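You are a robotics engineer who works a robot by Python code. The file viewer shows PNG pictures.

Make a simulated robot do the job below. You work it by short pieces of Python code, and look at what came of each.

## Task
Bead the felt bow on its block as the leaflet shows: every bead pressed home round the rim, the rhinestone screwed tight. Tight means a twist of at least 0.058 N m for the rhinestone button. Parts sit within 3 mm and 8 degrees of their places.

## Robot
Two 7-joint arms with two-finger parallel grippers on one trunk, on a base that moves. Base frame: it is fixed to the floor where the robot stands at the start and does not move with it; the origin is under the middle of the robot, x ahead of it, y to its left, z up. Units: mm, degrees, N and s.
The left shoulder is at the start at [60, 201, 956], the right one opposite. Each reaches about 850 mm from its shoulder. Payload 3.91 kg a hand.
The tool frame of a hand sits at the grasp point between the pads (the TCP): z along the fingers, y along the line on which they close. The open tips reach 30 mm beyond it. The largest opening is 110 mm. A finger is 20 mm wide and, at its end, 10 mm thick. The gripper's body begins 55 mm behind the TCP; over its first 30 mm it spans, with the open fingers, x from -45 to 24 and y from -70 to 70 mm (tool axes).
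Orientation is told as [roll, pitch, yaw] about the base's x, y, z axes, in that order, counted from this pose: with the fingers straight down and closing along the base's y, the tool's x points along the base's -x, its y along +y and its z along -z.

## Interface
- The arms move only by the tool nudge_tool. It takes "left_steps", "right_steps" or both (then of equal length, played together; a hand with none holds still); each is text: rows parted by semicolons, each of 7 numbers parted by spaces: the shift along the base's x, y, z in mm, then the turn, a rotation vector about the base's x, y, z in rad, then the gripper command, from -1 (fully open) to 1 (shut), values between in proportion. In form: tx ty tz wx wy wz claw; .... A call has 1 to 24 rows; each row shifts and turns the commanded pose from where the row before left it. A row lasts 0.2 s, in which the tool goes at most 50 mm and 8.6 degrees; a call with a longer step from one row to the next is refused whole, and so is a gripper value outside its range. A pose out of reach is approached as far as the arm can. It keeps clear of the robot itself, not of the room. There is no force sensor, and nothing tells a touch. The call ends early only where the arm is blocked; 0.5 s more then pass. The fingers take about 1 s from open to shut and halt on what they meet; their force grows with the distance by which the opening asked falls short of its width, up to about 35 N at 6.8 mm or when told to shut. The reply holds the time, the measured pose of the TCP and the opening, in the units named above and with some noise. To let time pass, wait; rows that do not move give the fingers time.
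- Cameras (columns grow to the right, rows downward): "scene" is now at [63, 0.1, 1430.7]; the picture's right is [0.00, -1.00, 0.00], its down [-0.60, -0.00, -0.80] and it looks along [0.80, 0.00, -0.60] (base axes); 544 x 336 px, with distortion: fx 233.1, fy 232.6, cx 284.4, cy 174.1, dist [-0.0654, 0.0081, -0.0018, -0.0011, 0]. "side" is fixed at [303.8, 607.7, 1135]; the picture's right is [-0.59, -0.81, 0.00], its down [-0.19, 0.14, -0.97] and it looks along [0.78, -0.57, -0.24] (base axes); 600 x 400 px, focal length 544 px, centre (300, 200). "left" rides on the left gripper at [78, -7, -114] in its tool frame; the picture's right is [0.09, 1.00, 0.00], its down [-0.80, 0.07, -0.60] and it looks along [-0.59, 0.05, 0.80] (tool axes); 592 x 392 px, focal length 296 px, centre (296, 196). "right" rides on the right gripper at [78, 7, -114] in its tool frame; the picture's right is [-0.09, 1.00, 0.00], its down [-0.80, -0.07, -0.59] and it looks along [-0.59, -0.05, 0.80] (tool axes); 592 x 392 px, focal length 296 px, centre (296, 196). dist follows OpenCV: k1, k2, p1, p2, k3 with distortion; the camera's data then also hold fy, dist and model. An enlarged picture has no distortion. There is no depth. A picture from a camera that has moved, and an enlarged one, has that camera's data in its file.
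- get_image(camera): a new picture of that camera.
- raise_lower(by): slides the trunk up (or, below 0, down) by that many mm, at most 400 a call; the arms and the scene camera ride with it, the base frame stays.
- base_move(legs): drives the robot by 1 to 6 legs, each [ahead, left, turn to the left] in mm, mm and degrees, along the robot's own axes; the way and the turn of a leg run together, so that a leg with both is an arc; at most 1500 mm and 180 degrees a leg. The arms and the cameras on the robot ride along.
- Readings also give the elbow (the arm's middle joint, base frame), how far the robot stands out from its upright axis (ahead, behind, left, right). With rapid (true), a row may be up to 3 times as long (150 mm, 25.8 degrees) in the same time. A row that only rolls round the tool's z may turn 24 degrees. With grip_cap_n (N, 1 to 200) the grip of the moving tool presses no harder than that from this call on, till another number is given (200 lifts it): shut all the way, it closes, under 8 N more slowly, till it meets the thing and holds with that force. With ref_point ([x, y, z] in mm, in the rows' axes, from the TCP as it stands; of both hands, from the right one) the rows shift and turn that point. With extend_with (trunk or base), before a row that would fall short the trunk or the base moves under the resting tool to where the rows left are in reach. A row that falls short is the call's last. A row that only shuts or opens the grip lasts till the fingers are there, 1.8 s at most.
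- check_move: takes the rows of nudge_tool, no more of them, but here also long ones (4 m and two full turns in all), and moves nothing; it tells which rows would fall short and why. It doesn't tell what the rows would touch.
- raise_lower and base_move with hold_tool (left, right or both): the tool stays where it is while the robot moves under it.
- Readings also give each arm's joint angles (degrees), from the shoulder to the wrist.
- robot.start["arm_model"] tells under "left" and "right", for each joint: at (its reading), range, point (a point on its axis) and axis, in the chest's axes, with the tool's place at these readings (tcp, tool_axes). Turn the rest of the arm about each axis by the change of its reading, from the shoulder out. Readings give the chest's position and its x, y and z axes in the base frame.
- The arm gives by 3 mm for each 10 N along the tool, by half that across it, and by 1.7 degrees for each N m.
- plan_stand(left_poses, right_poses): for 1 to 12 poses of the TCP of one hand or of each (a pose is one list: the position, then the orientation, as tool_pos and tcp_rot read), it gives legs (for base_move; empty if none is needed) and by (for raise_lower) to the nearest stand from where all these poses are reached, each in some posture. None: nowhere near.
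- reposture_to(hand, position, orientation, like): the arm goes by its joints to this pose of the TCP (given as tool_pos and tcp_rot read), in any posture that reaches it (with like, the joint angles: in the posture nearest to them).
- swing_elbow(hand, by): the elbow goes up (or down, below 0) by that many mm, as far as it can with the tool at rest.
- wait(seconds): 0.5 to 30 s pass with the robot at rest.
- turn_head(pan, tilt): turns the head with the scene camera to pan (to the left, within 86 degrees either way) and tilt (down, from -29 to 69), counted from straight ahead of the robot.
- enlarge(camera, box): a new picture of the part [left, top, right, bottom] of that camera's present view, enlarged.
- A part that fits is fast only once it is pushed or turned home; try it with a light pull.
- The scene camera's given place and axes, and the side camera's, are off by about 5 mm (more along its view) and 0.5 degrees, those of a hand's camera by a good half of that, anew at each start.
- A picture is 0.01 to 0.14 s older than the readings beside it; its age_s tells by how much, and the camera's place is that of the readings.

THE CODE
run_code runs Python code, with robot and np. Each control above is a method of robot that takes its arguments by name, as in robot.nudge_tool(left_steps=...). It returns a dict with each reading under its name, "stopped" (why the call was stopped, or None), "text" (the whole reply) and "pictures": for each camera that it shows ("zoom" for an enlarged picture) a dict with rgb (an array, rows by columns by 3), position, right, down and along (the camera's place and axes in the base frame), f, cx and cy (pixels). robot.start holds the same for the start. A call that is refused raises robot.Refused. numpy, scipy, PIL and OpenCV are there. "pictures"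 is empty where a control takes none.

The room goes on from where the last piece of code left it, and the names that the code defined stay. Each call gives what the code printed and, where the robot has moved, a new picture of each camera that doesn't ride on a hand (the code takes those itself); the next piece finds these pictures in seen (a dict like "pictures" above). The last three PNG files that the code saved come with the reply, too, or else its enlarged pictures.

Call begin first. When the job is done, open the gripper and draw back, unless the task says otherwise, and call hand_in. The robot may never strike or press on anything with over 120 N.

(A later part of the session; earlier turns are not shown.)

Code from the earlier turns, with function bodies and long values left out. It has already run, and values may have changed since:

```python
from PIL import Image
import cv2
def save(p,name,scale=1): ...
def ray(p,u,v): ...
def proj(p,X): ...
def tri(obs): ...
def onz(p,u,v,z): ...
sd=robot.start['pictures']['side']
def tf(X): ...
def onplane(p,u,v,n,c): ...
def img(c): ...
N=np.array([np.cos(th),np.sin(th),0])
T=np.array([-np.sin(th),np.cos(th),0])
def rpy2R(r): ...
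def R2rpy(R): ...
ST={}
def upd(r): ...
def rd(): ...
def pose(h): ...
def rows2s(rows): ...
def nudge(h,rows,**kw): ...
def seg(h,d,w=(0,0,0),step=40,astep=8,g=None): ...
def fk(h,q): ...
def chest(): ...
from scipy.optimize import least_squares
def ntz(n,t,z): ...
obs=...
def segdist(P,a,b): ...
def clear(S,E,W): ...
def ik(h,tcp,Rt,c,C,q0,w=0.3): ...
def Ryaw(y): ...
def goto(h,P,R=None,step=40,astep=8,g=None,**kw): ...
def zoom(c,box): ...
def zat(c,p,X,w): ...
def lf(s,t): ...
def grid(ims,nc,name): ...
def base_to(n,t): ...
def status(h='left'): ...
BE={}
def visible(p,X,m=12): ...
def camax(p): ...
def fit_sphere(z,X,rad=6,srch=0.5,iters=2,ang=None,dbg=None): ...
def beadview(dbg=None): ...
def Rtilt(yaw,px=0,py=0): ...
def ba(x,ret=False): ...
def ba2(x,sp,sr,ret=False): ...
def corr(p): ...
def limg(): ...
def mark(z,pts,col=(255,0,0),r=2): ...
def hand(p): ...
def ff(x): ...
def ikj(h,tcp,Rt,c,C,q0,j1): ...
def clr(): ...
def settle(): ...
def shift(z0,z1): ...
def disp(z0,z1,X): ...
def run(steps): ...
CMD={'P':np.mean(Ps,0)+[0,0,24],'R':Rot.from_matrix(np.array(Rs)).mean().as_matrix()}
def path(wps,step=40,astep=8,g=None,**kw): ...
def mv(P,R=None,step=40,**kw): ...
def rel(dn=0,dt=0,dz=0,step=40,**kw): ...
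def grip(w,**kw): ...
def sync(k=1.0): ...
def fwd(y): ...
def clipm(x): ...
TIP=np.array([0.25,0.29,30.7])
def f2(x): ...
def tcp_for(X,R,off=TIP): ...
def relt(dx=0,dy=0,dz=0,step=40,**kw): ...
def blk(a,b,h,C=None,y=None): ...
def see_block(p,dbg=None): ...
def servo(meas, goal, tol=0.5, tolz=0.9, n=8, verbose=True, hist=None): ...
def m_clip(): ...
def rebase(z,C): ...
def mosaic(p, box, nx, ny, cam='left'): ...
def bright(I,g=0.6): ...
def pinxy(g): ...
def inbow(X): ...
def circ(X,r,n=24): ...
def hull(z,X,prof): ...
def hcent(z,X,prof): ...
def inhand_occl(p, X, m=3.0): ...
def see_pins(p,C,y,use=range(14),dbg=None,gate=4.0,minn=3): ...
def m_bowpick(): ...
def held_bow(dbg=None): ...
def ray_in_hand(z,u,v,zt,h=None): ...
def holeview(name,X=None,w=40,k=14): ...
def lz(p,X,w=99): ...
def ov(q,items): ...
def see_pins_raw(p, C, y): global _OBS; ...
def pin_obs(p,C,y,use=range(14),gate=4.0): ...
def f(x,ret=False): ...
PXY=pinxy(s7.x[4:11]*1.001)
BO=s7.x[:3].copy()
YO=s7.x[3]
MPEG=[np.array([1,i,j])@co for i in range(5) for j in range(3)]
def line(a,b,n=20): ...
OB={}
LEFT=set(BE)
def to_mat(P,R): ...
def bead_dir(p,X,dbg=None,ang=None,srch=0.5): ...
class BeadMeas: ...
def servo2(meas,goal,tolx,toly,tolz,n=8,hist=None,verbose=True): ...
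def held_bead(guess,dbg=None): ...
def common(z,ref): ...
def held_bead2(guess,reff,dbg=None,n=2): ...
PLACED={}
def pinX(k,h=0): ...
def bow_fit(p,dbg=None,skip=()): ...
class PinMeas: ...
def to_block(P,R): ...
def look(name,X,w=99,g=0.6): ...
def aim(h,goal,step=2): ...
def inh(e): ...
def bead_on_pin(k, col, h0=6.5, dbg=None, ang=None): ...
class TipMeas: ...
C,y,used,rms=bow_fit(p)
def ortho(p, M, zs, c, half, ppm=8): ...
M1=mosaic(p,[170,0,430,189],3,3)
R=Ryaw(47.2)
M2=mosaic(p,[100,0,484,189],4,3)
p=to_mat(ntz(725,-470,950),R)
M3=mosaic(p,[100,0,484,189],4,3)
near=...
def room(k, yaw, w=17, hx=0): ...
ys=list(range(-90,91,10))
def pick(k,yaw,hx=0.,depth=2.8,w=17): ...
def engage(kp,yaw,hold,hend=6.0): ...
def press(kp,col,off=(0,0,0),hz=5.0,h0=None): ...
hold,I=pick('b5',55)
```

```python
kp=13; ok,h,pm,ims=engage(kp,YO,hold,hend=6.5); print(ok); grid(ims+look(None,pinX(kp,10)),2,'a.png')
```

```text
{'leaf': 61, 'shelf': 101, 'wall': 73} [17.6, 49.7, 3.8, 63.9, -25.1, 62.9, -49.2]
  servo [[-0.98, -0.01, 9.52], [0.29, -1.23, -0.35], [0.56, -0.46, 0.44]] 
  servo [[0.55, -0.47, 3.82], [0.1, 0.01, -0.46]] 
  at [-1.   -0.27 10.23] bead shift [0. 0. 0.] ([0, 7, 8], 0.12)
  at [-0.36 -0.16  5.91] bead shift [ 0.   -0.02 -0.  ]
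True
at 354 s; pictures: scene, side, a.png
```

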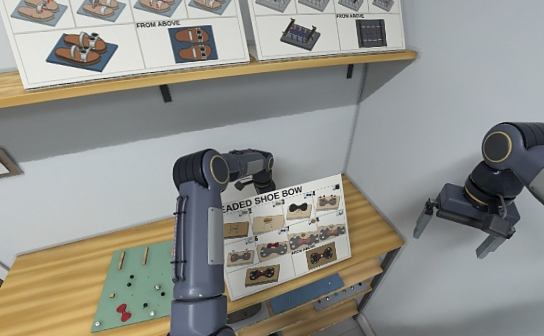

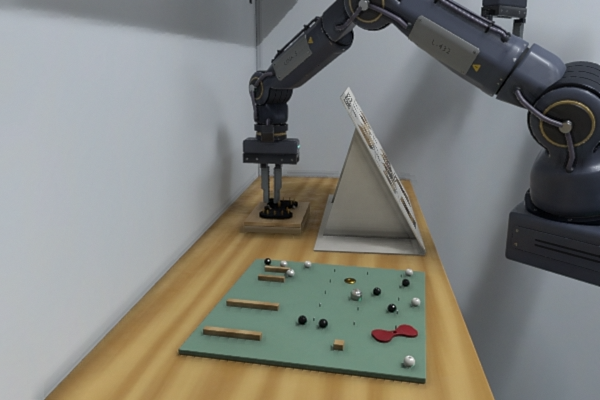

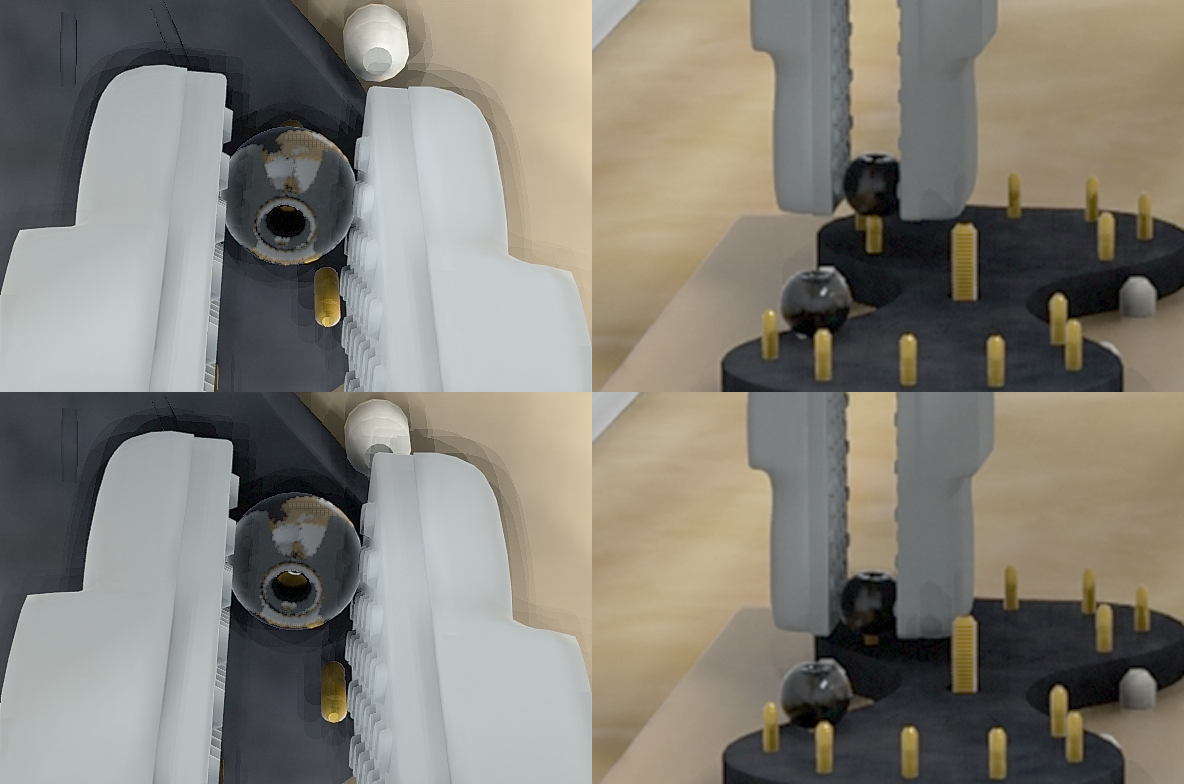

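```python
PXY=PXY*1.003; BO=BO-[0,0,0.4]
grip(16); ims=press(kp,'b'); grid(ims,2,'a.png')
```

```text
servo [[-0.44, -0.48, 2.62], [-0.42, -0.48, 0.42]] 
  pressed: tips at [ 0.72 -0.58  9.73] asked 5.0 ([0, 7, 8, 9], 0.17)
  bead (np.float64(4.68), 0.04, np.float64(5.97), np.float64(0.65))
at 365 s; pictures: scene, side, a.png
```

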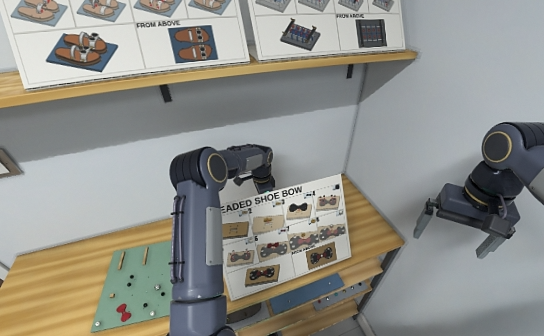

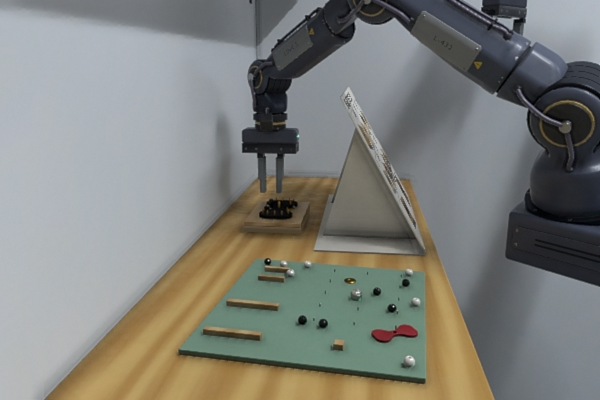

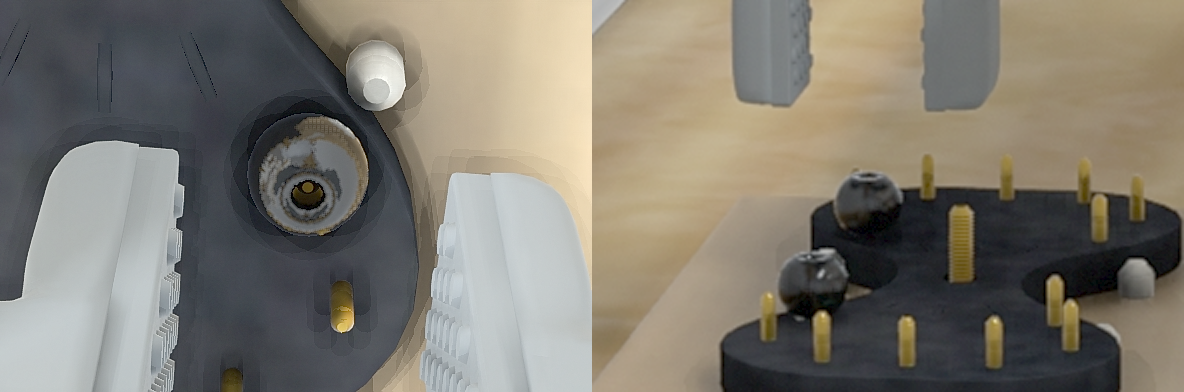

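```python
def do_black(k,ypick,kp,yplace):
    global hold,h,pm
    hold,I=pick(k,ypick); ok,h,pm,ims=engage(kp,yplace,hold,hend=6.5)
    if not ok: print('ENGAGE DOUBT'); grid([I]+ims,2,'a.png'); return
    grip(16); grid([I,ims[0]]+press(kp,'b'),2,'a.png')
do_black('b3',12,7,YO)
```

```text
servo [[-1.67, -2.35, 6.76], [-0.46, -0.49, -0.66]] 
  servo [[-0.49, -0.49, 8.77], [-1.05, -0.75, -0.03], [0.07, 1.31, -0.45], [-0.62, 0.27, -0.35]] 
width 11.1 before [ 0.87  0.02 27.55] held [ 0.12  0.3  28.67  0.94] {'leaf': 221, 'shelf': 143, 'wall': 215}
{'leaf': 48, 'shelf': 97, 'wall': 113} [16.8, 45.0, 5.3, 74.9, -27.2, 58.2, -44.0]
  servo [[-1.46, -1.56, 8.4], [0.22, 0.5, -0.29]] 
  servo [[0.23, 0.49, 3.11], [0.18, 0.41, 0.15]] 
  at [-0.18  0.83  9.56] bead shift [ 0.02 -0.    0.  ] ([0, 9, 12], 0.04)
  at [-0.69  0.77  5.42] bead shift [-0.   -0.01  0.  ]
  servo [[0.4, 1.42, 2.9], [-0.31, -0.39, 0.03]] 
  pressed: tips at [ 0.01 -0.58  9.73] asked 5.0 ([0, 11, 12], 0.02)
  bead (np.float64(4.1), 0.0, np.float64(5.81), np.float64(0.68))
at 403 s; pictures: scene, side, a.png
```

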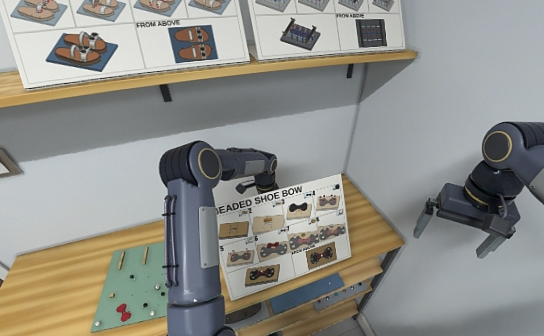

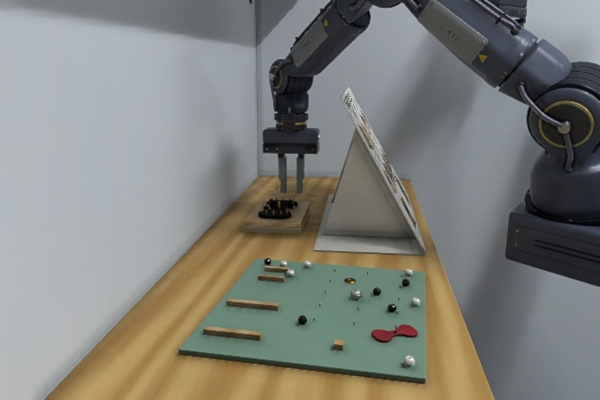

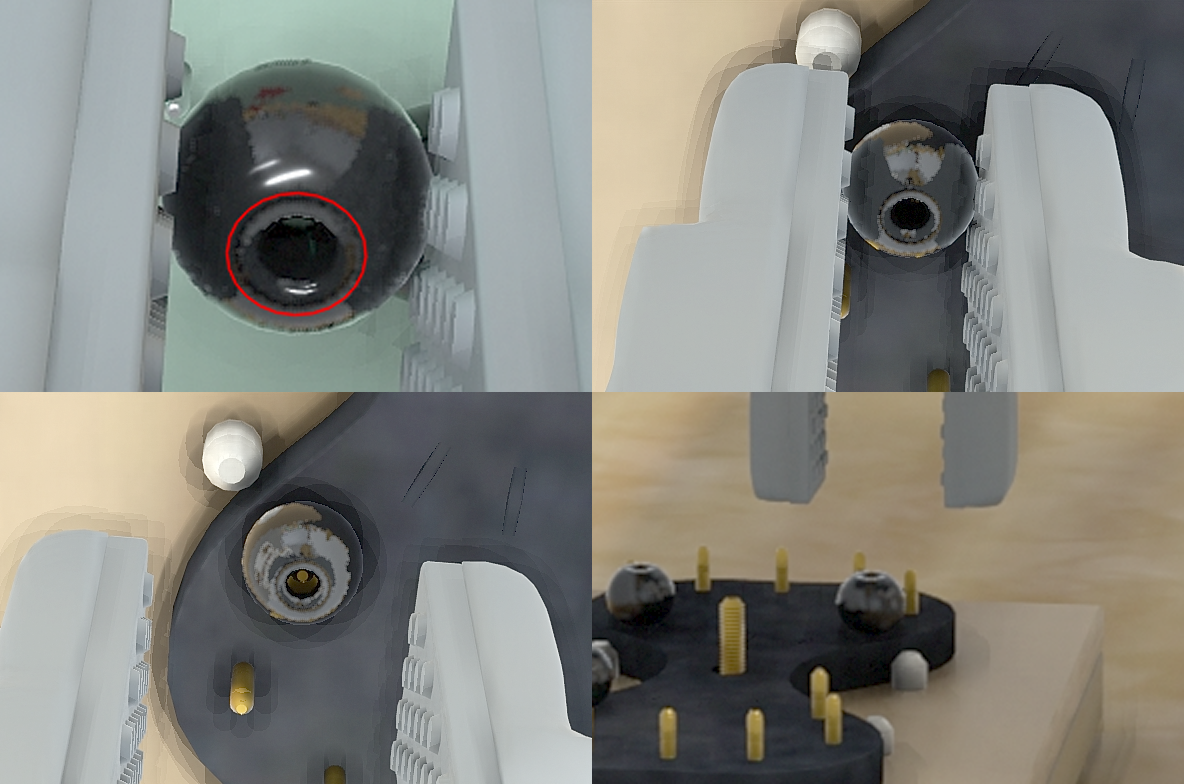

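```python
for t in (-720,-790,-900): print(t,tf(onplane(sd,712/2,258/2,T,t)),tf(onplane(sd,647/2,470/2,T,t)),tf(onplane(sd,683/2,195/2,T,t)))
S0=tf(onplane(sd,712/2,258/2,T,-790)); S1=tf(onplane(sd,647/2,470/2,T,-790))
STAND=np.array([[S0[0]+(S1[0]-S0[0])*s,t,S0[2]+(S1[2]-S0[2])*s] for s in np.linspace(0,1,20) for t in np.linspace(-760,-1050,30)]+list(obs['leaf']))
def handroom(P,R):
    pts=[(np.array([88,-7,-125.]),27),(np.array([60,-7,-140.]),10)]+[(np.array([x,y,z_]),8) for x in(-40,20) for y in(-65,0,65) for z_ in(-55,-85,-110)]+[(np.array([0,0,z_]),48) for z_ in(-130,-170,-205)]
    a=min(np.linalg.norm(STAND-tf(P+R@q),axis=1).min()-r for q,r in pts); b=min(955-tf(P+R@q)[0]-r for q,r in pts); return round(a),round(b)
c,C=chest()
for kp,y in [(9,64.6),(9,-115.4),(11,-64.6),(11,115.4),(4,64.6),(4,-115.4),(2,-64.6),(2,115.4),(3,90),(3,-90),(10,90),(10,-90),(1,77),(1,-103),(5,-77),(5,103),(8,103),(8,-77),(12,77),(12,-103)]:
    R=Ryaw(YO+y); P=tcp_for(pinX(kp,3),R); q,e=ik('left',P,R,c,C,np.array(ST['left_joint angles'])+[0,0,0,0,0,0,y]); _,_,pts,_=fk('left',q); pts=pts@C.T+c
    print(kp,y,handroom(P,R),handroom(P+[0,0,45],R),np.round(q),clear(pts[1],pts[3],pts[5]))
```

```text
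-720 [ 662.27 -720.   1033.3 ] [ 714.36 -720.    847.4 ] [ 687.21 -720.   1084.58]
-790 [ 663.04 -790.   1025.47] [ 719.13 -790.    825.28] [ 689.9 -790.  1080.7]
-900 [ 664.24 -900.   1013.18] [ 726.63 -900.    790.51] [ 694.12 -900.   1074.6 ]
9 64.6 (22, 82) (16, 82) [ 15.  51.   5.  69. -27.  59.  22.] {'leaf': 36, 'shelf': 106, 'wall': 105}
9 -115.4 (39, 46) (51, 46) [  15.   51.    5.   69.  -27.   59. -158.] {'leaf': 36, 'shelf': 105, 'wall': 105}
11 -64.6 (67, 23) (79, 23) [  16.   54.    5.   61.  -27.   63. -111.] {'leaf': 43, 'shelf': 112, 'wall': 77}
11 115.4 (55, 55) (46, 55) [ 16.  54.   5.  61. -27.  63.  69.] {'leaf': 44, 'shelf': 112, 'wall': 76}
4 64.6 (51, 52) (42, 52) [ 27.  44.   5.  75. -27.  56.  10.] {'leaf': 53, 'shelf': 93, 'wall': 75}
4 -115.4 (68, 16) (80, 16) [  27.   44.    5.   75.  -27.   56. -170.] {'leaf': 53, 'shelf': 93, 'wall': 75}
2 -64.6 (41, 50) (53, 50) [  26.   40.    4.   83.  -27.   52. -116.] {'leaf': 42, 'shelf': 93, 'wall': 104}
2 115.4 (29, 82) (21, 82) [ 26.  40.   4.  83. -27.  52.  64.] {'leaf': 42, 'shelf': 93, 'wall': 103}
3 90 (32, 90) (24, 90) [ 27.  42.   5.  79. -27.  54.  37.] {'leaf': 48, 'shelf': 93, 'wall': 89}
3 -90 (77, 24) (86, 24) [  27.   42.    5.   79.  -27.   54. -143.] {'leaf': 48, 'shelf': 93, 'wall': 90}
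10 90 (30, 92) (23, 92) [ 16.  53.   5.  65. -27.  61.  45.] {'leaf': 41, 'shelf': 109, 'wall': 91}
10 -90 (75, 26) (84, 26) [  16.   52.    5.   65.  -27.   61. -135.] {'leaf': 40, 'shelf': 108, 'wall': 91}
1 77 (8, 102) (3, 102) [ 24.  40.   4.  84. -28.  51.  28.] {'leaf': 36, 'shelf': 94, 'wall': 115}
1 -103 (39, 51) (51, 51) [  24.   40.    4.   84.  -28.   51. -152.] {'leaf': 36, 'shelf': 94, 'wall': 115}
5 -77 (89, 3) (102, 3) [  26.   46.    5.   71.  -26.   58. -132.] {'leaf': 56, 'shelf': 95, 'wall': 65}
5 103 (59, 53) (51, 53) [ 26.  46.   5.  71. -26.  58.  48.] {'leaf': 56, 'shelf': 95, 'wall': 64}
8 103 (9, 105) (4, 105) [ 15.  48.   5.  73. -28.  57.  61.] {'leaf': 32, 'shelf': 102, 'wall': 116}
8 -77 (39, 55) (52, 55) [  15.   48.    4.   74.  -28.   57. -119.] {'leaf': 32, 'shelf': 101, 'wall': 116}
12 77 (56, 53) (47, 53) [ 18.  54.   5.  59. -27.  64.  29.] {'leaf': 46, 'shelf': 113, 'wall': 65}
12 -103 (87, 1) (99, 1) [  18.   54.    5.   59.  -27.   63. -151.] {'leaf': 47, 'shelf': 112, 'wall': 66}
at 403 s; pictures: none, as the robot has not moved
```

```python
do_black('b4',65,11,YO+115.4)
```

```text
servo [[-0.74, -1.0, 5.71], [0.43, 0.64, -0.03]] 
  servo [[0.44, 0.62, 9.47], [0.3, 0.61, -0.46], [-0.13, -0.68, -0.16], [0.06, 0.18, 0.43]] 
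width 10.3 before [ 0.19  0.1  28.33] held [ 0.15  0.32 27.96  1.  ] {'leaf': 207, 'shelf': 129, 'wall': 190}
{'leaf': 55, 'shelf': 117, 'wall': 77} [4.4, 53.2, -18.0, 60.8, -5.6, 62.0, 57.8]
  servo [[0.86, -0.91, 7.85], [-0.59, 0.18, -0.46]] 
  servo [[-0.6, 0.19, 2.93], [-0.63, 1.13, -0.6], [0.56, -0.1, -0.51], [-0.08, 0.55, -0.33], [-0.05, 0.52, -0.39]] 
  at [-0.02  0.28 10.58] bead shift [-0.    0.02 -0.  ] ([0, 1, 8, 9, 10], 0.1)
  at [-0.29  0.26  7.15] bead shift [ 0.03 -0.01 -0.  ]
  servo [[-0.54, 0.18, 2.46], [-0.15, -0.13, -0.26]] 
  pressed: tips at [-0.66  0.82  8.33] asked 5.0 ([0, 1, 8, 9, 10], 0.77)
  bead (np.float64(4.61), 0.04, np.float64(5.97), np.float64(0.81))
at 446 s; pictures: scene, side, a.png
```

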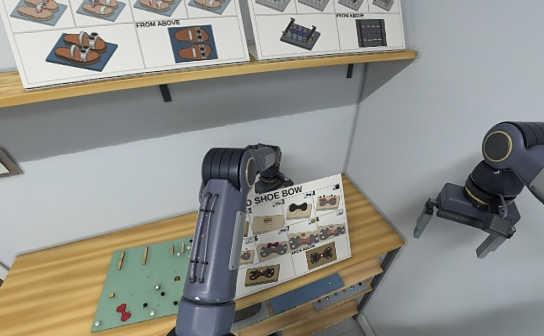

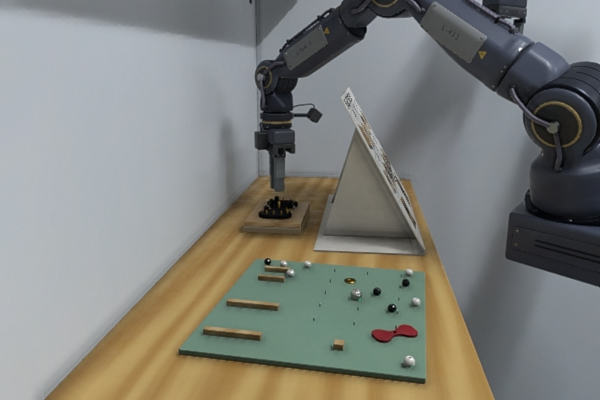

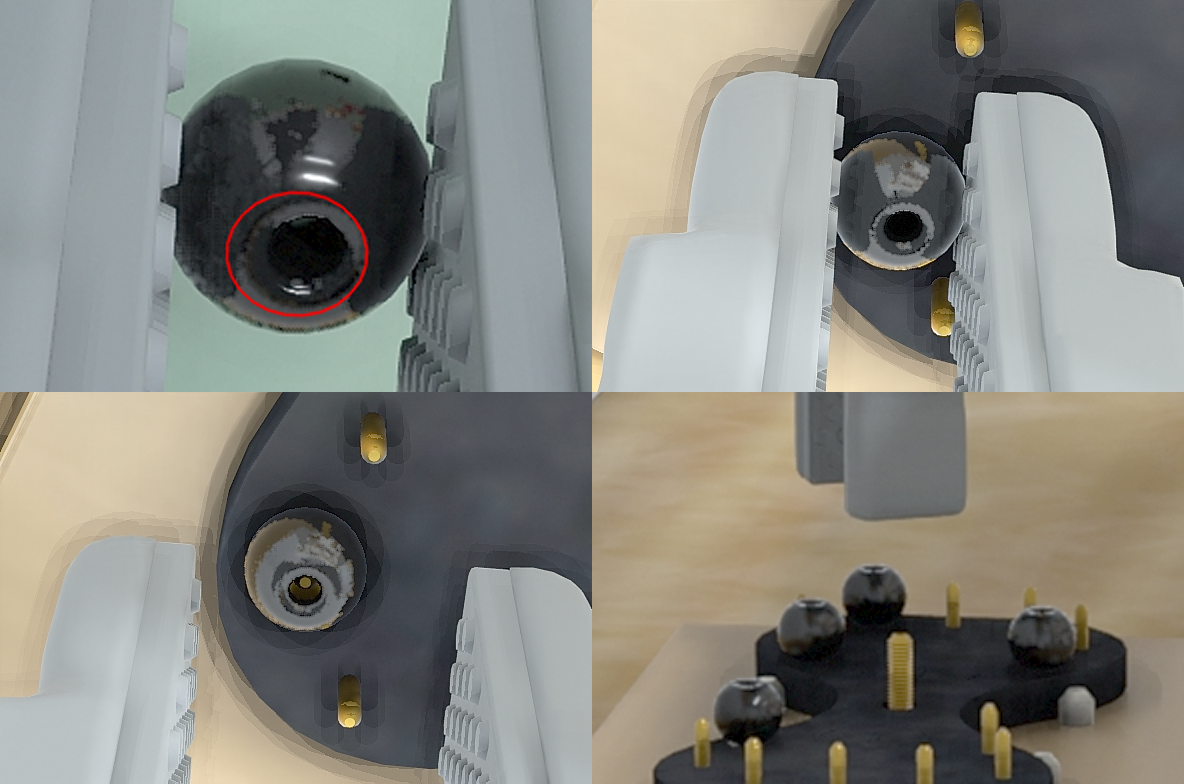

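```python
do_black('b2',62,9,YO-113)
```

```text
servo [[0.32, 3.07, 6.03], [-0.75, -0.26, 0.2]] 
  servo [[-0.74, -0.25, 9.72], [0.0, -1.88, -0.24], [-0.7, -0.96, 0.26], [-0.61, 0.03, 0.2]] 
width 10.3 before [ 0.86  0.26 28.1 ] held [ 0.5   0.35 27.51  0.92] {'leaf': 143, 'shelf': 176, 'wall': 280}
{'leaf': 47, 'shelf': 104, 'wall': 106} [27.1, 51.5, 28.7, 69.3, -45.9, 67.3, -146.6]
  servo [[-0.82, 1.09, 8.75], [-0.59, 0.15, -0.35]] 
  servo [[-0.61, 0.15, 3.03], [0.03, 0.06, 0.68]] 
  at [ 0.3  -0.46 11.52] bead shift [-0.02  0.07 -0.  ] ([0, 5, 10, 12], 0.45)
  at [-0.78 -0.19  8.09] bead shift [-0.02  0.1  -0.  ]
  servo [[-0.53, -0.99, 3.61], [-0.37, 0.18, -0.1]] 
!! off by [-1.96  0.67  6.62] None
  pressed: tips at [-0.58  0.98  8.68] asked 5.0 ([0, 5, 10, 12], 0.82)
  bead (np.float64(4.48), 0.0, np.float64(5.97), np.float64(0.91))
at 489 s; pictures: scene, side, a.png
```

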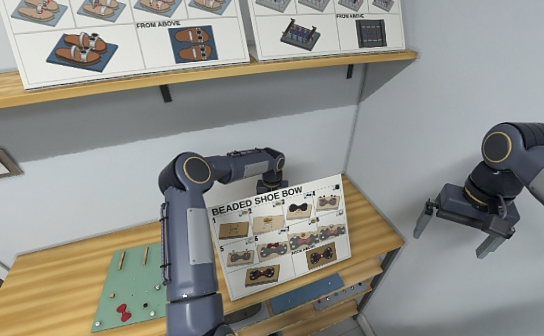

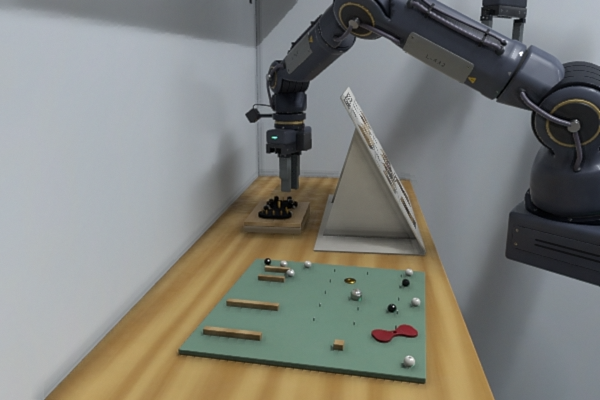

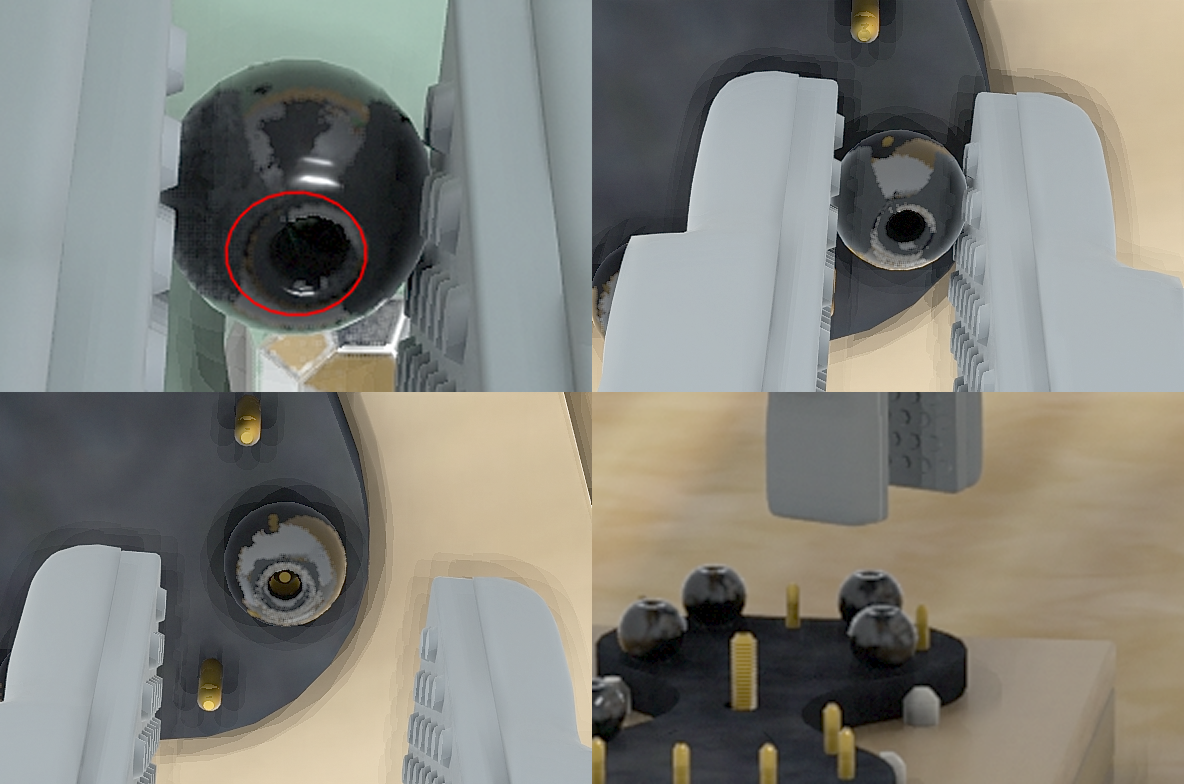

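```python
do_black('b6',0,2,YO-64.6)
```

```text
servo [[0.13, -0.42, 5.84], [1.57, -0.13, 0.66], [0.89, -1.05, -0.57], [0.5, -0.63, -0.52]] 
  servo [[0.48, -0.61, 8.92], [0.02, 0.8, 0.41], [-0.01, -0.85, 0.16], [0.08, 0.37, 0.89], [-0.41, -0.29, -0.44]] 
width 10.4 before [ 0.66  0.58 27.46] held [-0.21  0.35 28.    0.96] {'leaf': 77, 'shelf': 101, 'wall': 115}
{'leaf': 52, 'shelf': 90, 'wall': 107} [35.5, 39.2, 20.1, 83.8, -38.1, 57.2, -109.2]
  servo [[-3.51, -3.42, 7.84], [1.56, 1.44, 0.56], [1.0, 0.65, -0.48], [-0.98, -0.07, -0.43], [-0.12, 0.6, -0.32]] 
  servo [[-0.12, 0.61, 3.07], [0.37, -0.52, 0.42]] 
  at [-0.19  0.31 11.36] bead shift [-0.01 -0.    0.  ] ([4, 5, 12], 0.22)
  at [-0.68  0.62  6.72] bead shift [ 0.   -0.01  0.  ]
  servo [[0.7, 0.21, 3.41], [-0.64, 0.14, 0.26]] 
  pressed: tips at [-0.55 -0.07  8.55] asked 5.0 ([4, 5, 12], 0.32)
  bead (np.float64(4.66), 0.02, np.float64(5.96), np.float64(0.67))
at 532 s; pictures: scene, side, a.png
```

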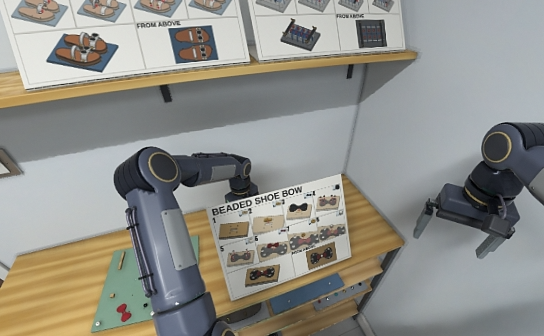

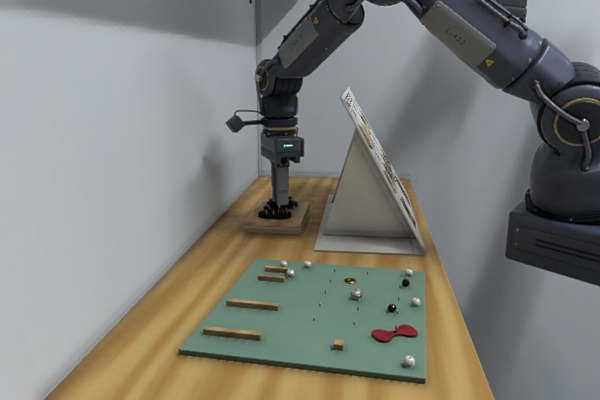

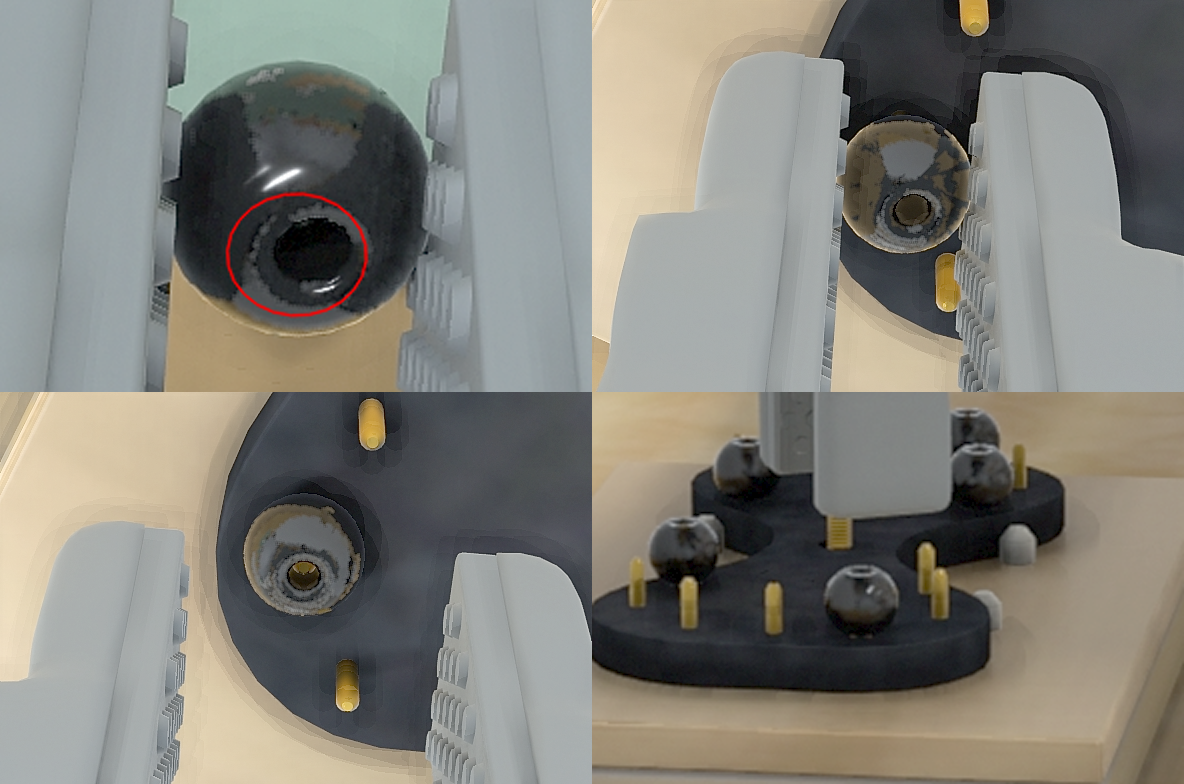

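```python
do_black('b1',10.7,4,YO+64.6)
```

```text
servo [[-1.07, -2.14, 3.98], [-0.48, -0.59, -0.21]] 
  servo [[-0.49, -0.59, 9.27], [0.68, -0.66, 0.89], [-0.24, -0.14, 0.14]] 
width 10.9 before [ 0.49  0.43 28.04] held [-0.51  0.35 29.07  1.  ] {'leaf': 191, 'shelf': 185, 'wall': 298}
{'leaf': 65, 'shelf': 94, 'wall': 76} [21.8, 41.3, -2.8, 75.7, -20.2, 56.0, 6.2]
  servo [[0.56, -0.38, 7.26], [-0.25, -1.25, 0.03], [-0.24, -0.07, 0.1]] 
  servo [[-0.24, -0.07, 3.51], [-0.18, 0.08, -0.34]] 
  at [-0.74 -0.7   9.8 ] bead shift [ 0.01  0.01 -0.  ] ([0, 1, 3, 8], 0.34)
  at [-0.78  0.7   6.79] bead shift [-0.05  0.01  0.  ]
  servo [[-0.67, -0.07, 2.28], [0.33, -0.03, 0.36]] 
  pressed: tips at [-0.42 -0.25  9.12] asked 5.0 ([0, 1, 3, 8], 0.57)
  bead (np.float64(4.97), 0.17, np.float64(5.75), np.float64(0.67))
at 568 s; pictures: scene, side, a.png
```

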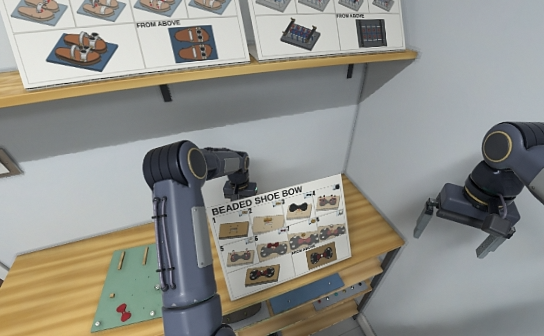

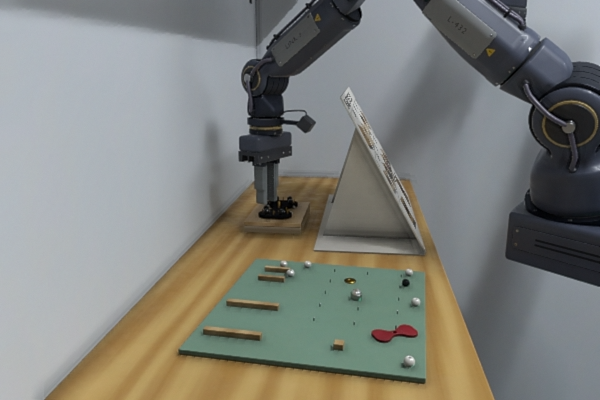

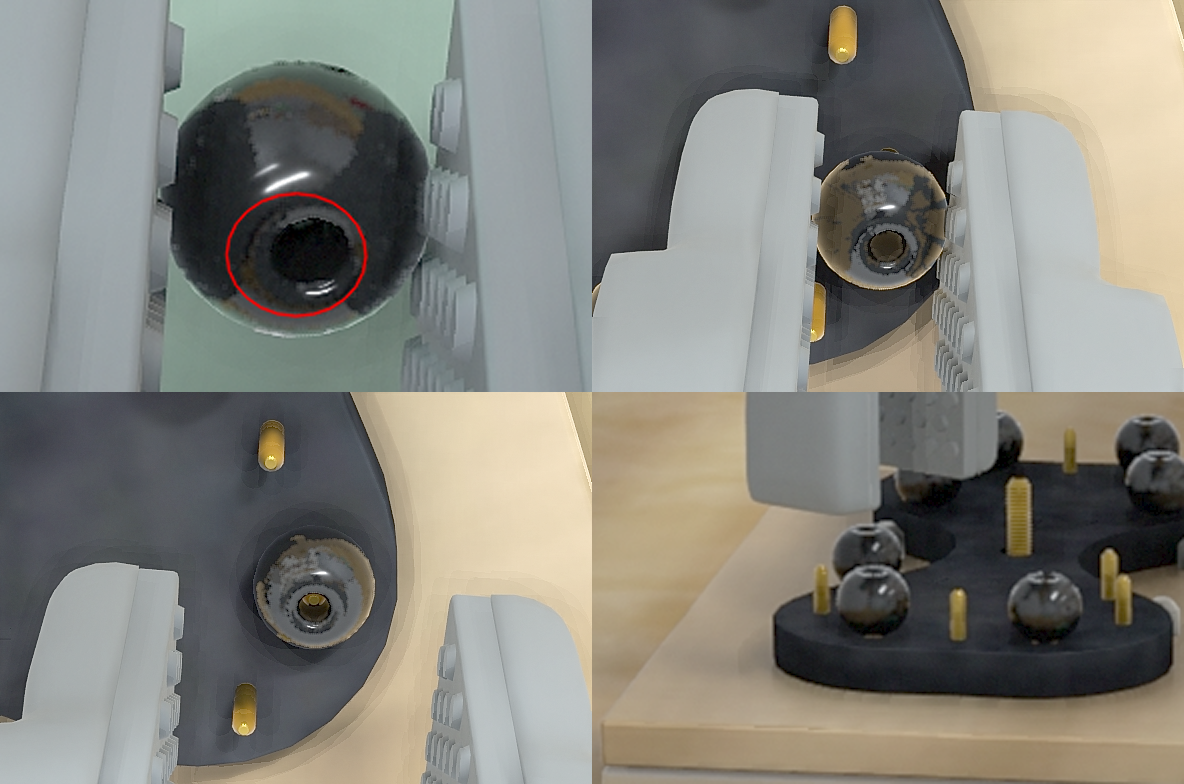

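```python
do_black('b0',88,0,YO)
```

```text
servo [[0.67, -0.71, 6.91], [-0.66, 0.07, -1.02]] 
  servo [[-0.7, 0.07, 8.38], [-1.04, 0.11, -0.18], [-0.45, -0.34, -0.12]] 
width 10.5 before [ 0.7   0.63 27.78] held [ 0.43  0.29 27.8   1.  ] {'leaf': 127, 'shelf': 204, 'wall': 322}
{'leaf': 47, 'shelf': 91, 'wall': 112} [29.6, 40.7, 16.4, 82.1, -35.8, 57.2, -42.9]
  servo [[-1.95, -2.03, 7.55], [0.08, -1.19, 0.38], [-0.24, -0.21, 0.34]] 
  servo [[-0.23, -0.21, 3.78], [0.36, -0.52, -0.49]] 
  at [ 0.64 -0.21 10.8 ] bead shift [-0.14 -0.05  0.  ] ([1, 3, 5], 0.1)
  at [ 0.12 -0.18  5.55] bead shift [ 0.2  -0.02 -0.  ]
  servo [[-0.24, 1.01, 3.88], [0.35, -0.56, -0.39]] 
  pressed: tips at [-0.76  0.04  9.88] asked 5.0 ([1, 3, 5], 0.09)
  bead (np.float64(6.08), 0.22, np.float64(5.08), np.float64(0.5))
at 606 s; pictures: scene, side, a.png
```

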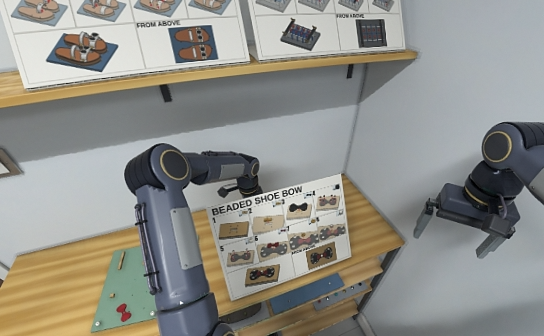

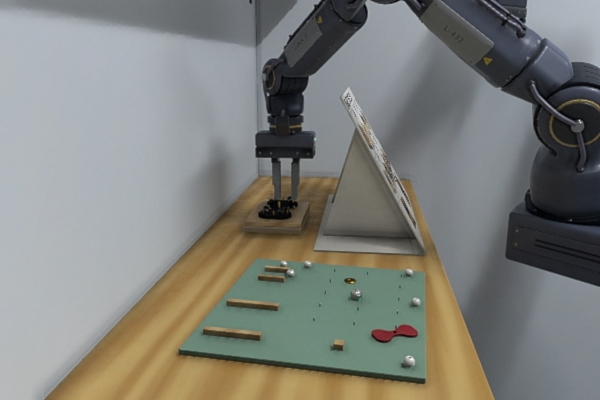

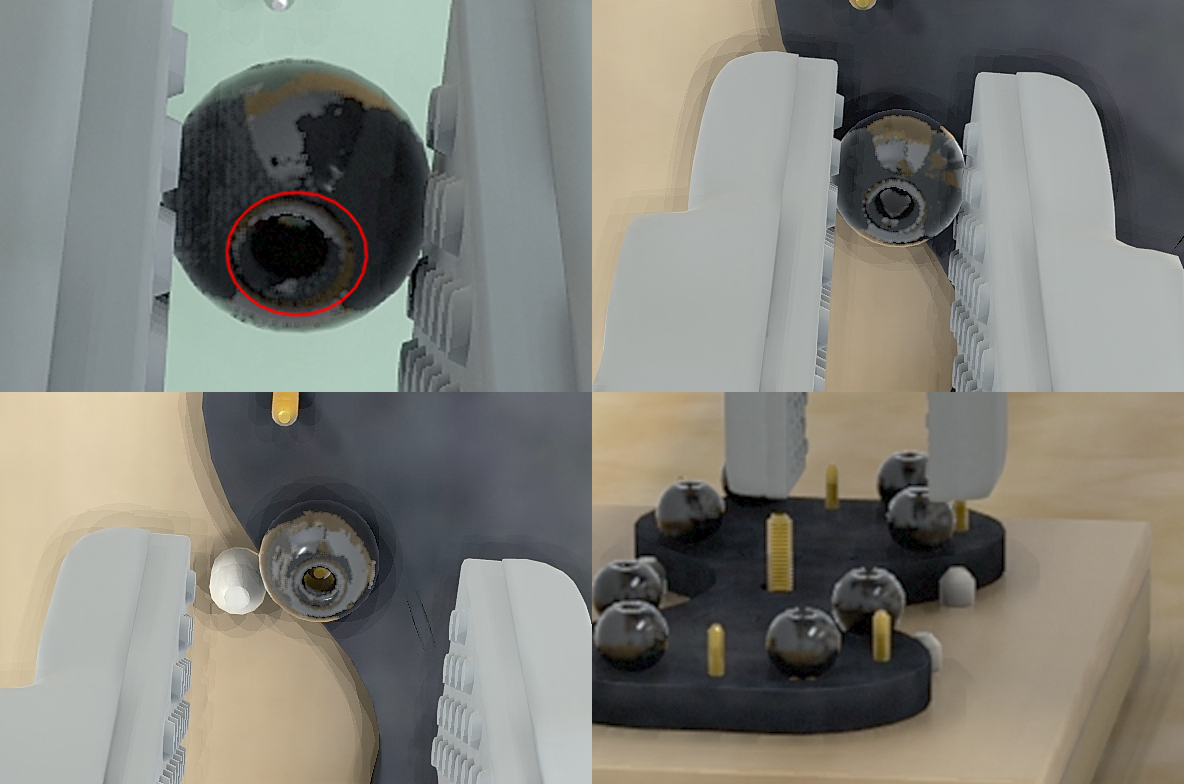

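```python
def goto_pin(kp,yaw,hh,off=(0,0,0)):
    R=Ryaw(yaw); P=tcp_for(pinX(kp,hh),R,TIP+np.array(off)); y0=R2rpy(CMD['R'])[2]
    if abs(y0-yaw)>30 and tf(CMD['P'])[1]<-680:
        c_=ntz(815,tf(P)[1],915); path([(np.r_[CMD['P'][:2],910],),(c_,),(c_,Ryaw((y0+yaw)/2)),(c_,R)],astep=8)
    return to_block(P,R)
def pull(kp,yaw):
    grip(20); goto_pin(kp,yaw,22); grip(16.5); tm=TipMeas(kp); e,h,ok=servo2(tm,[0,0,13],0.8,0.7,1.2,verbose=False); e,h,ok=servo2(tm,[0,0,2.8],1,0.5,0.7,hist=h,verbose=False)
    grip(0,grip_cap_n=6); e0=tm(); s0=zat('side',sd,BO,100); z0=pose('left')[0][2]
    rel(dz=3,step=1.5); settle(); e1=tm(); s1=zat('side',sd,BO,100); z1=pose('left')[0][2]
    rel(dz=-3.5,step=1.5); grip(16); rel(dz=22,step=6)
    print(kp,'width',ST['left_width'],'tips over felt before/after lift %.2f %.2f'%(e0[2],e1[2]),'hand rose %.1f'%(z1-z0),tm.log[-1],clr())
    return bright(s0['rgb'][100:330,130:430]),bright(s1['rgb'][100:330,130:430])
ims=[]
for kp,y in [(0,0),(7,0),(13,0),(11,115.4),(4,64.6),(2,-64.6),(9,-113)]: ims+=pull(kp,YO+y)
grid(ims,4,'a.png')
```

```text
0 width 20.8 tips over felt before/after lift 2.92 2.82 hand rose 3.5 ([1, 3, 5], 0.71) {'leaf': 50, 'shelf': 92, 'wall': 110}
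Traceback (most recent call last):
  File "code83", line 8, in pull
    grip(20); goto_pin(kp,yaw,22); grip(16.5); tm=TipMeas(kp); e,h,ok=servo2(tm,[0,0,13],0.8,0.7,1.2,verbose=False); e,h,ok=servo2(tm,[0,0,2.8],1,0.5,0.7,hist=h,verbose=False)
                                                                                                                            ~~~~~~^^^^^^^^^^^^^^^^^^^^^^^^^^^^^^^^^^^^^^^^^^^^^
  File "code63", line 15, in servo2
    e=meas(); hist.append(e-CMD['P']); d=e-goal; dl=CMD['R'].T@d; out.append(np.round([dl[0],dl[1],d[2]],2).tolist())
  File "code69", line 5, in __call__
    p=limg(); Ph,Rh=hand(p); C,y,used,rms=bow_fit(p,skip=[s.k]); s.log.append((used,round(rms,2))); s.C,s.y=C,y
                                          ~~~~~~~^^^^^^^^^^^^^^
  File "code66", line 20, in bow_fit
    if len(ob)<2: raise RuntimeError('too few marks %d'%len(ob))
                  ^^^^^^^^^^^^^^^^^^^^^^^^^^^^^^^^^^^^^^^^^^^^^^
RuntimeError: too few marks 1
at 633 s; pictures: scene, side, 2501_zoom.png, 2502_zoom.png, 2506_zoom.png
```

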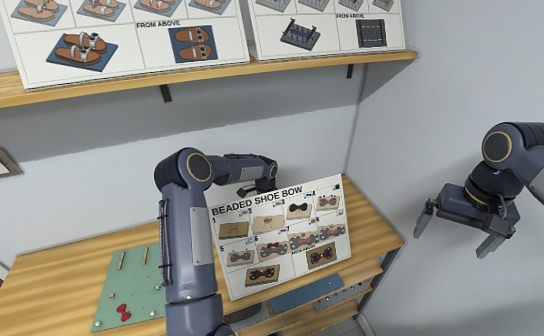

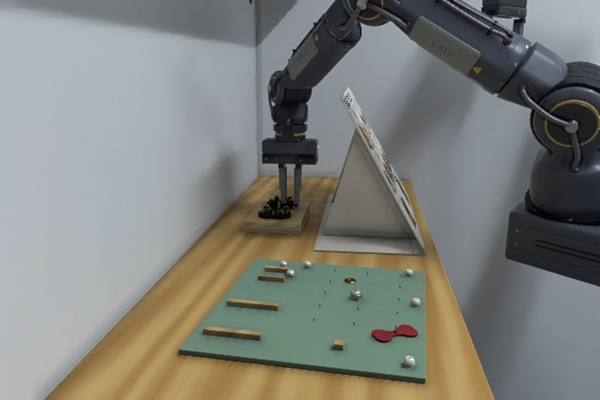

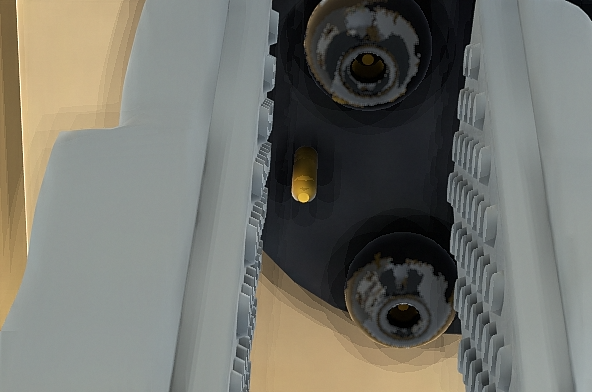

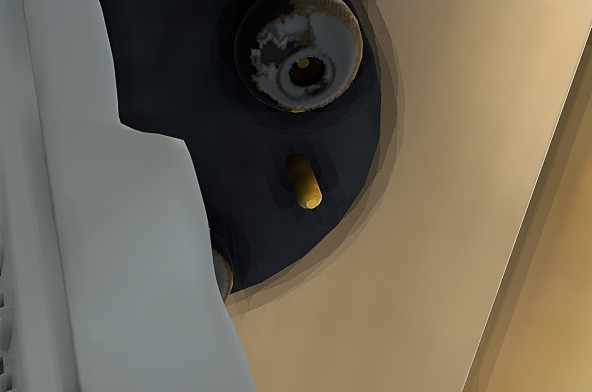

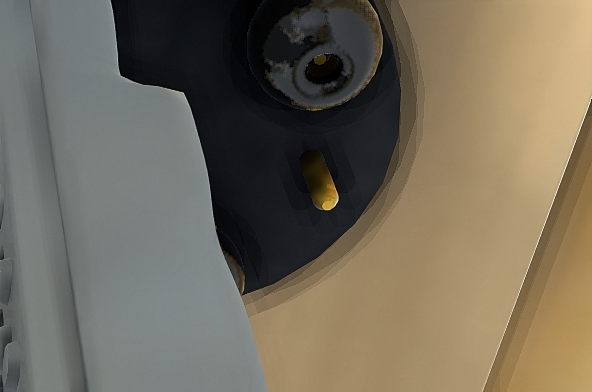

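```python
rel(dz=20,step=6)
def bow_fit(p,dbg=None,skip=()):
    free=[k for k in range(14) if k not in PLACED and k not in skip]
    ob=[(z,k,cen,3.8) for z,k,cen,ar in pin_obs(p,BO,YO,use=free,gate=5)]
    for k,(col,hc) in PLACED.items():
        X=pinX(k,hc)
        if col=='w' and k not in skip and not inhand_occl(p,X,4):
            z,f_=bead_dir(p,X,srch=0.6)
            if f_ and f_[2]>0.6 and abs(np.sin(f_[1])*np.linalg.norm(X-p['position'])-5.97)<0.2: ob.append((z,k,proj(z,z['position']+100*f_[0]),hc))
    if len(ob)<1: raise RuntimeError('too few marks %d'%len(ob))
    dz=0.7*(hand(p)[0][2]-pose('left')[0][2])
    def fr(x): return np.r_[np.concatenate([proj(z,blk(*PXY[k],h,x[:3],x[3]))-cen for z,k,cen,h in ob]),(x[2]-BO[2]-dz)*0.4,(x[3]-YO)*0.5]
    s=least_squares(fr,np.r_[BO,YO],loss='soft_l1')
    return s.x[:3],s.x[3],[o[1] for o in ob],float(np.std(s.fun[:-2]))
ims=[]
for kp,y in [(7,-17),(13,17),(11,115.4),(4,64.6),(2,-64.6),(9,-113)]: ims+=pull(kp,YO+y)
grid(ims,4,'a.png')
```

```text
7 width 15.9 tips over felt before/after lift 2.65 2.47 hand rose 1.8 ([8, 12], 0.05) {'leaf': 47, 'shelf': 94, 'wall': 112}
13 width 15.8 tips over felt before/after lift 2.76 2.66 hand rose 2.1 ([8, 12], 0.04) {'leaf': 60, 'shelf': 101, 'wall': 72}
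11 width 15.5 tips over felt before/after lift 3.07 4.69 hand rose 2.2 ([1, 8, 10], 1.41) {'leaf': 56, 'shelf': 109, 'wall': 81}
4 width 16.3 tips over felt before/after lift 3.13 3.89 hand rose 3.0 ([1, 3, 8], 0.46) {'leaf': 66, 'shelf': 90, 'wall': 77}
2 width 16.1 tips over felt before/after lift 3.41 4.16 hand rose 0.3 ([5, 12], 0.01) {'leaf': 53, 'shelf': 93, 'wall': 102}
9 width 15.9 tips over felt before/after lift 2.79 3.84 hand rose 1.4 ([5, 10, 12], 0.86) {'leaf': 43, 'shelf': 114, 'wall': 106}
at 737 s; pictures: scene, side, a.png
```

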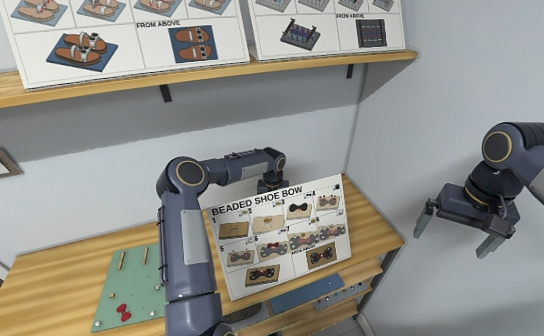

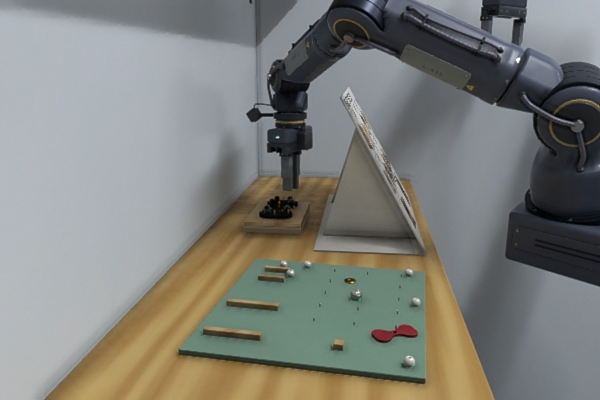

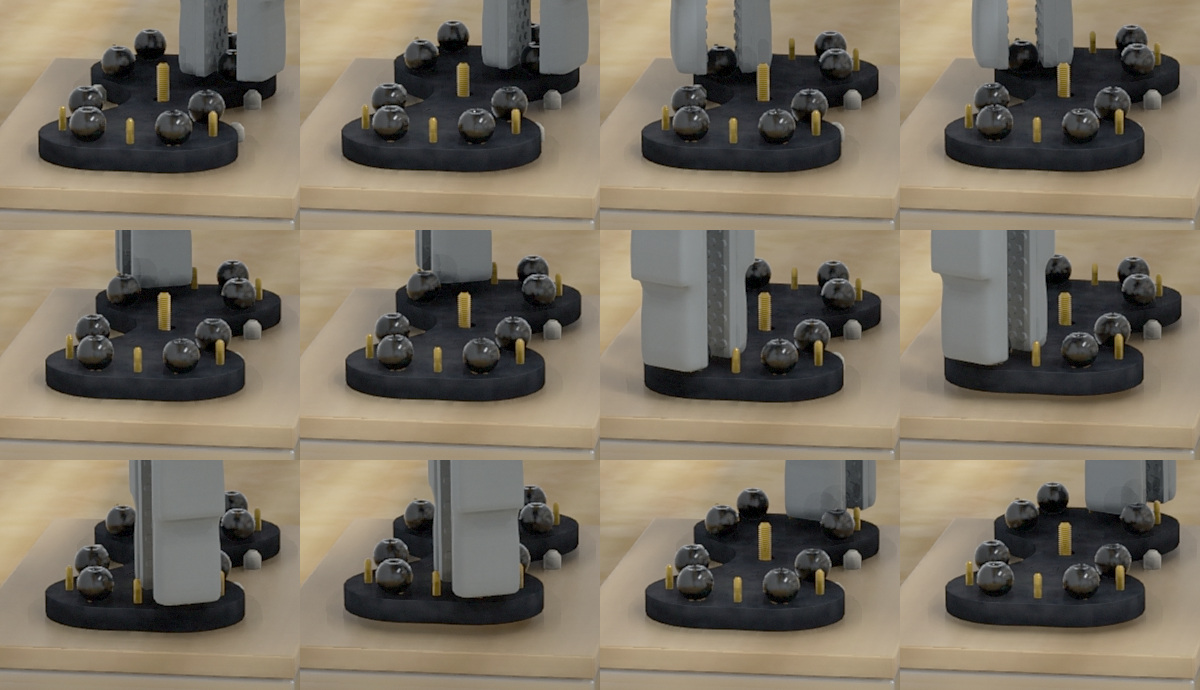

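```python
status(); goto_pin(9,YO-40,40); status()
hold,I=pick('w0',75,depth=2.5); Image.fromarray(I).save('a.png'); status()
```

```text
left ntz [ 797.75 -936.55  905.8 ] rpy [-0.1, -0.3, -156.5] w 15.9 q [30.6, 53.8, 36.8, 68.8, -52.7, 71.0, -143.5] elb [ 653.08 -680.28 1214.71] {'leaf': 43, 'shelf': 114, 'wall': 106}
left ntz [ 798.83 -935.96  921.5 ] rpy [0.1, -0.3, -83.9] w 15.9 q [25.0, 49.4, 25.8, 69.0, -42.5, 67.9, -75.3] elb [ 636.01 -693.8  1244.64] {'leaf': 56, 'shelf': 99, 'wall': 106}
  servo [[0.62, -2.54, 7.4], [-1.46, -0.4, 0.43], [-1.0, 0.38, -0.29], [0.62, 0.06, 0.02]] 
  servo [[0.62, 0.06, 9.51], [0.33, -0.87, 0.42], [-0.54, -0.2, -0.35]] 
width 10.8 before [ 0.79  0.49 27.85] held [ 0.52  0.33 27.43  0.97] {'leaf': 98, 'shelf': 209, 'wall': 330}
left ntz [ 576.41 -593.77  901.2 ] rpy [0.1, -0.1, 75.2] w 10.8 q [52.4, 2.5, -4.2, 137.2, -26.0, 25.6, 39.4] elb [ 443.14 -567.49 1388.3 ] {'leaf': 98, 'shelf': 209, 'wall': 330}
at 759 s; pictures: scene, side, a.png
```

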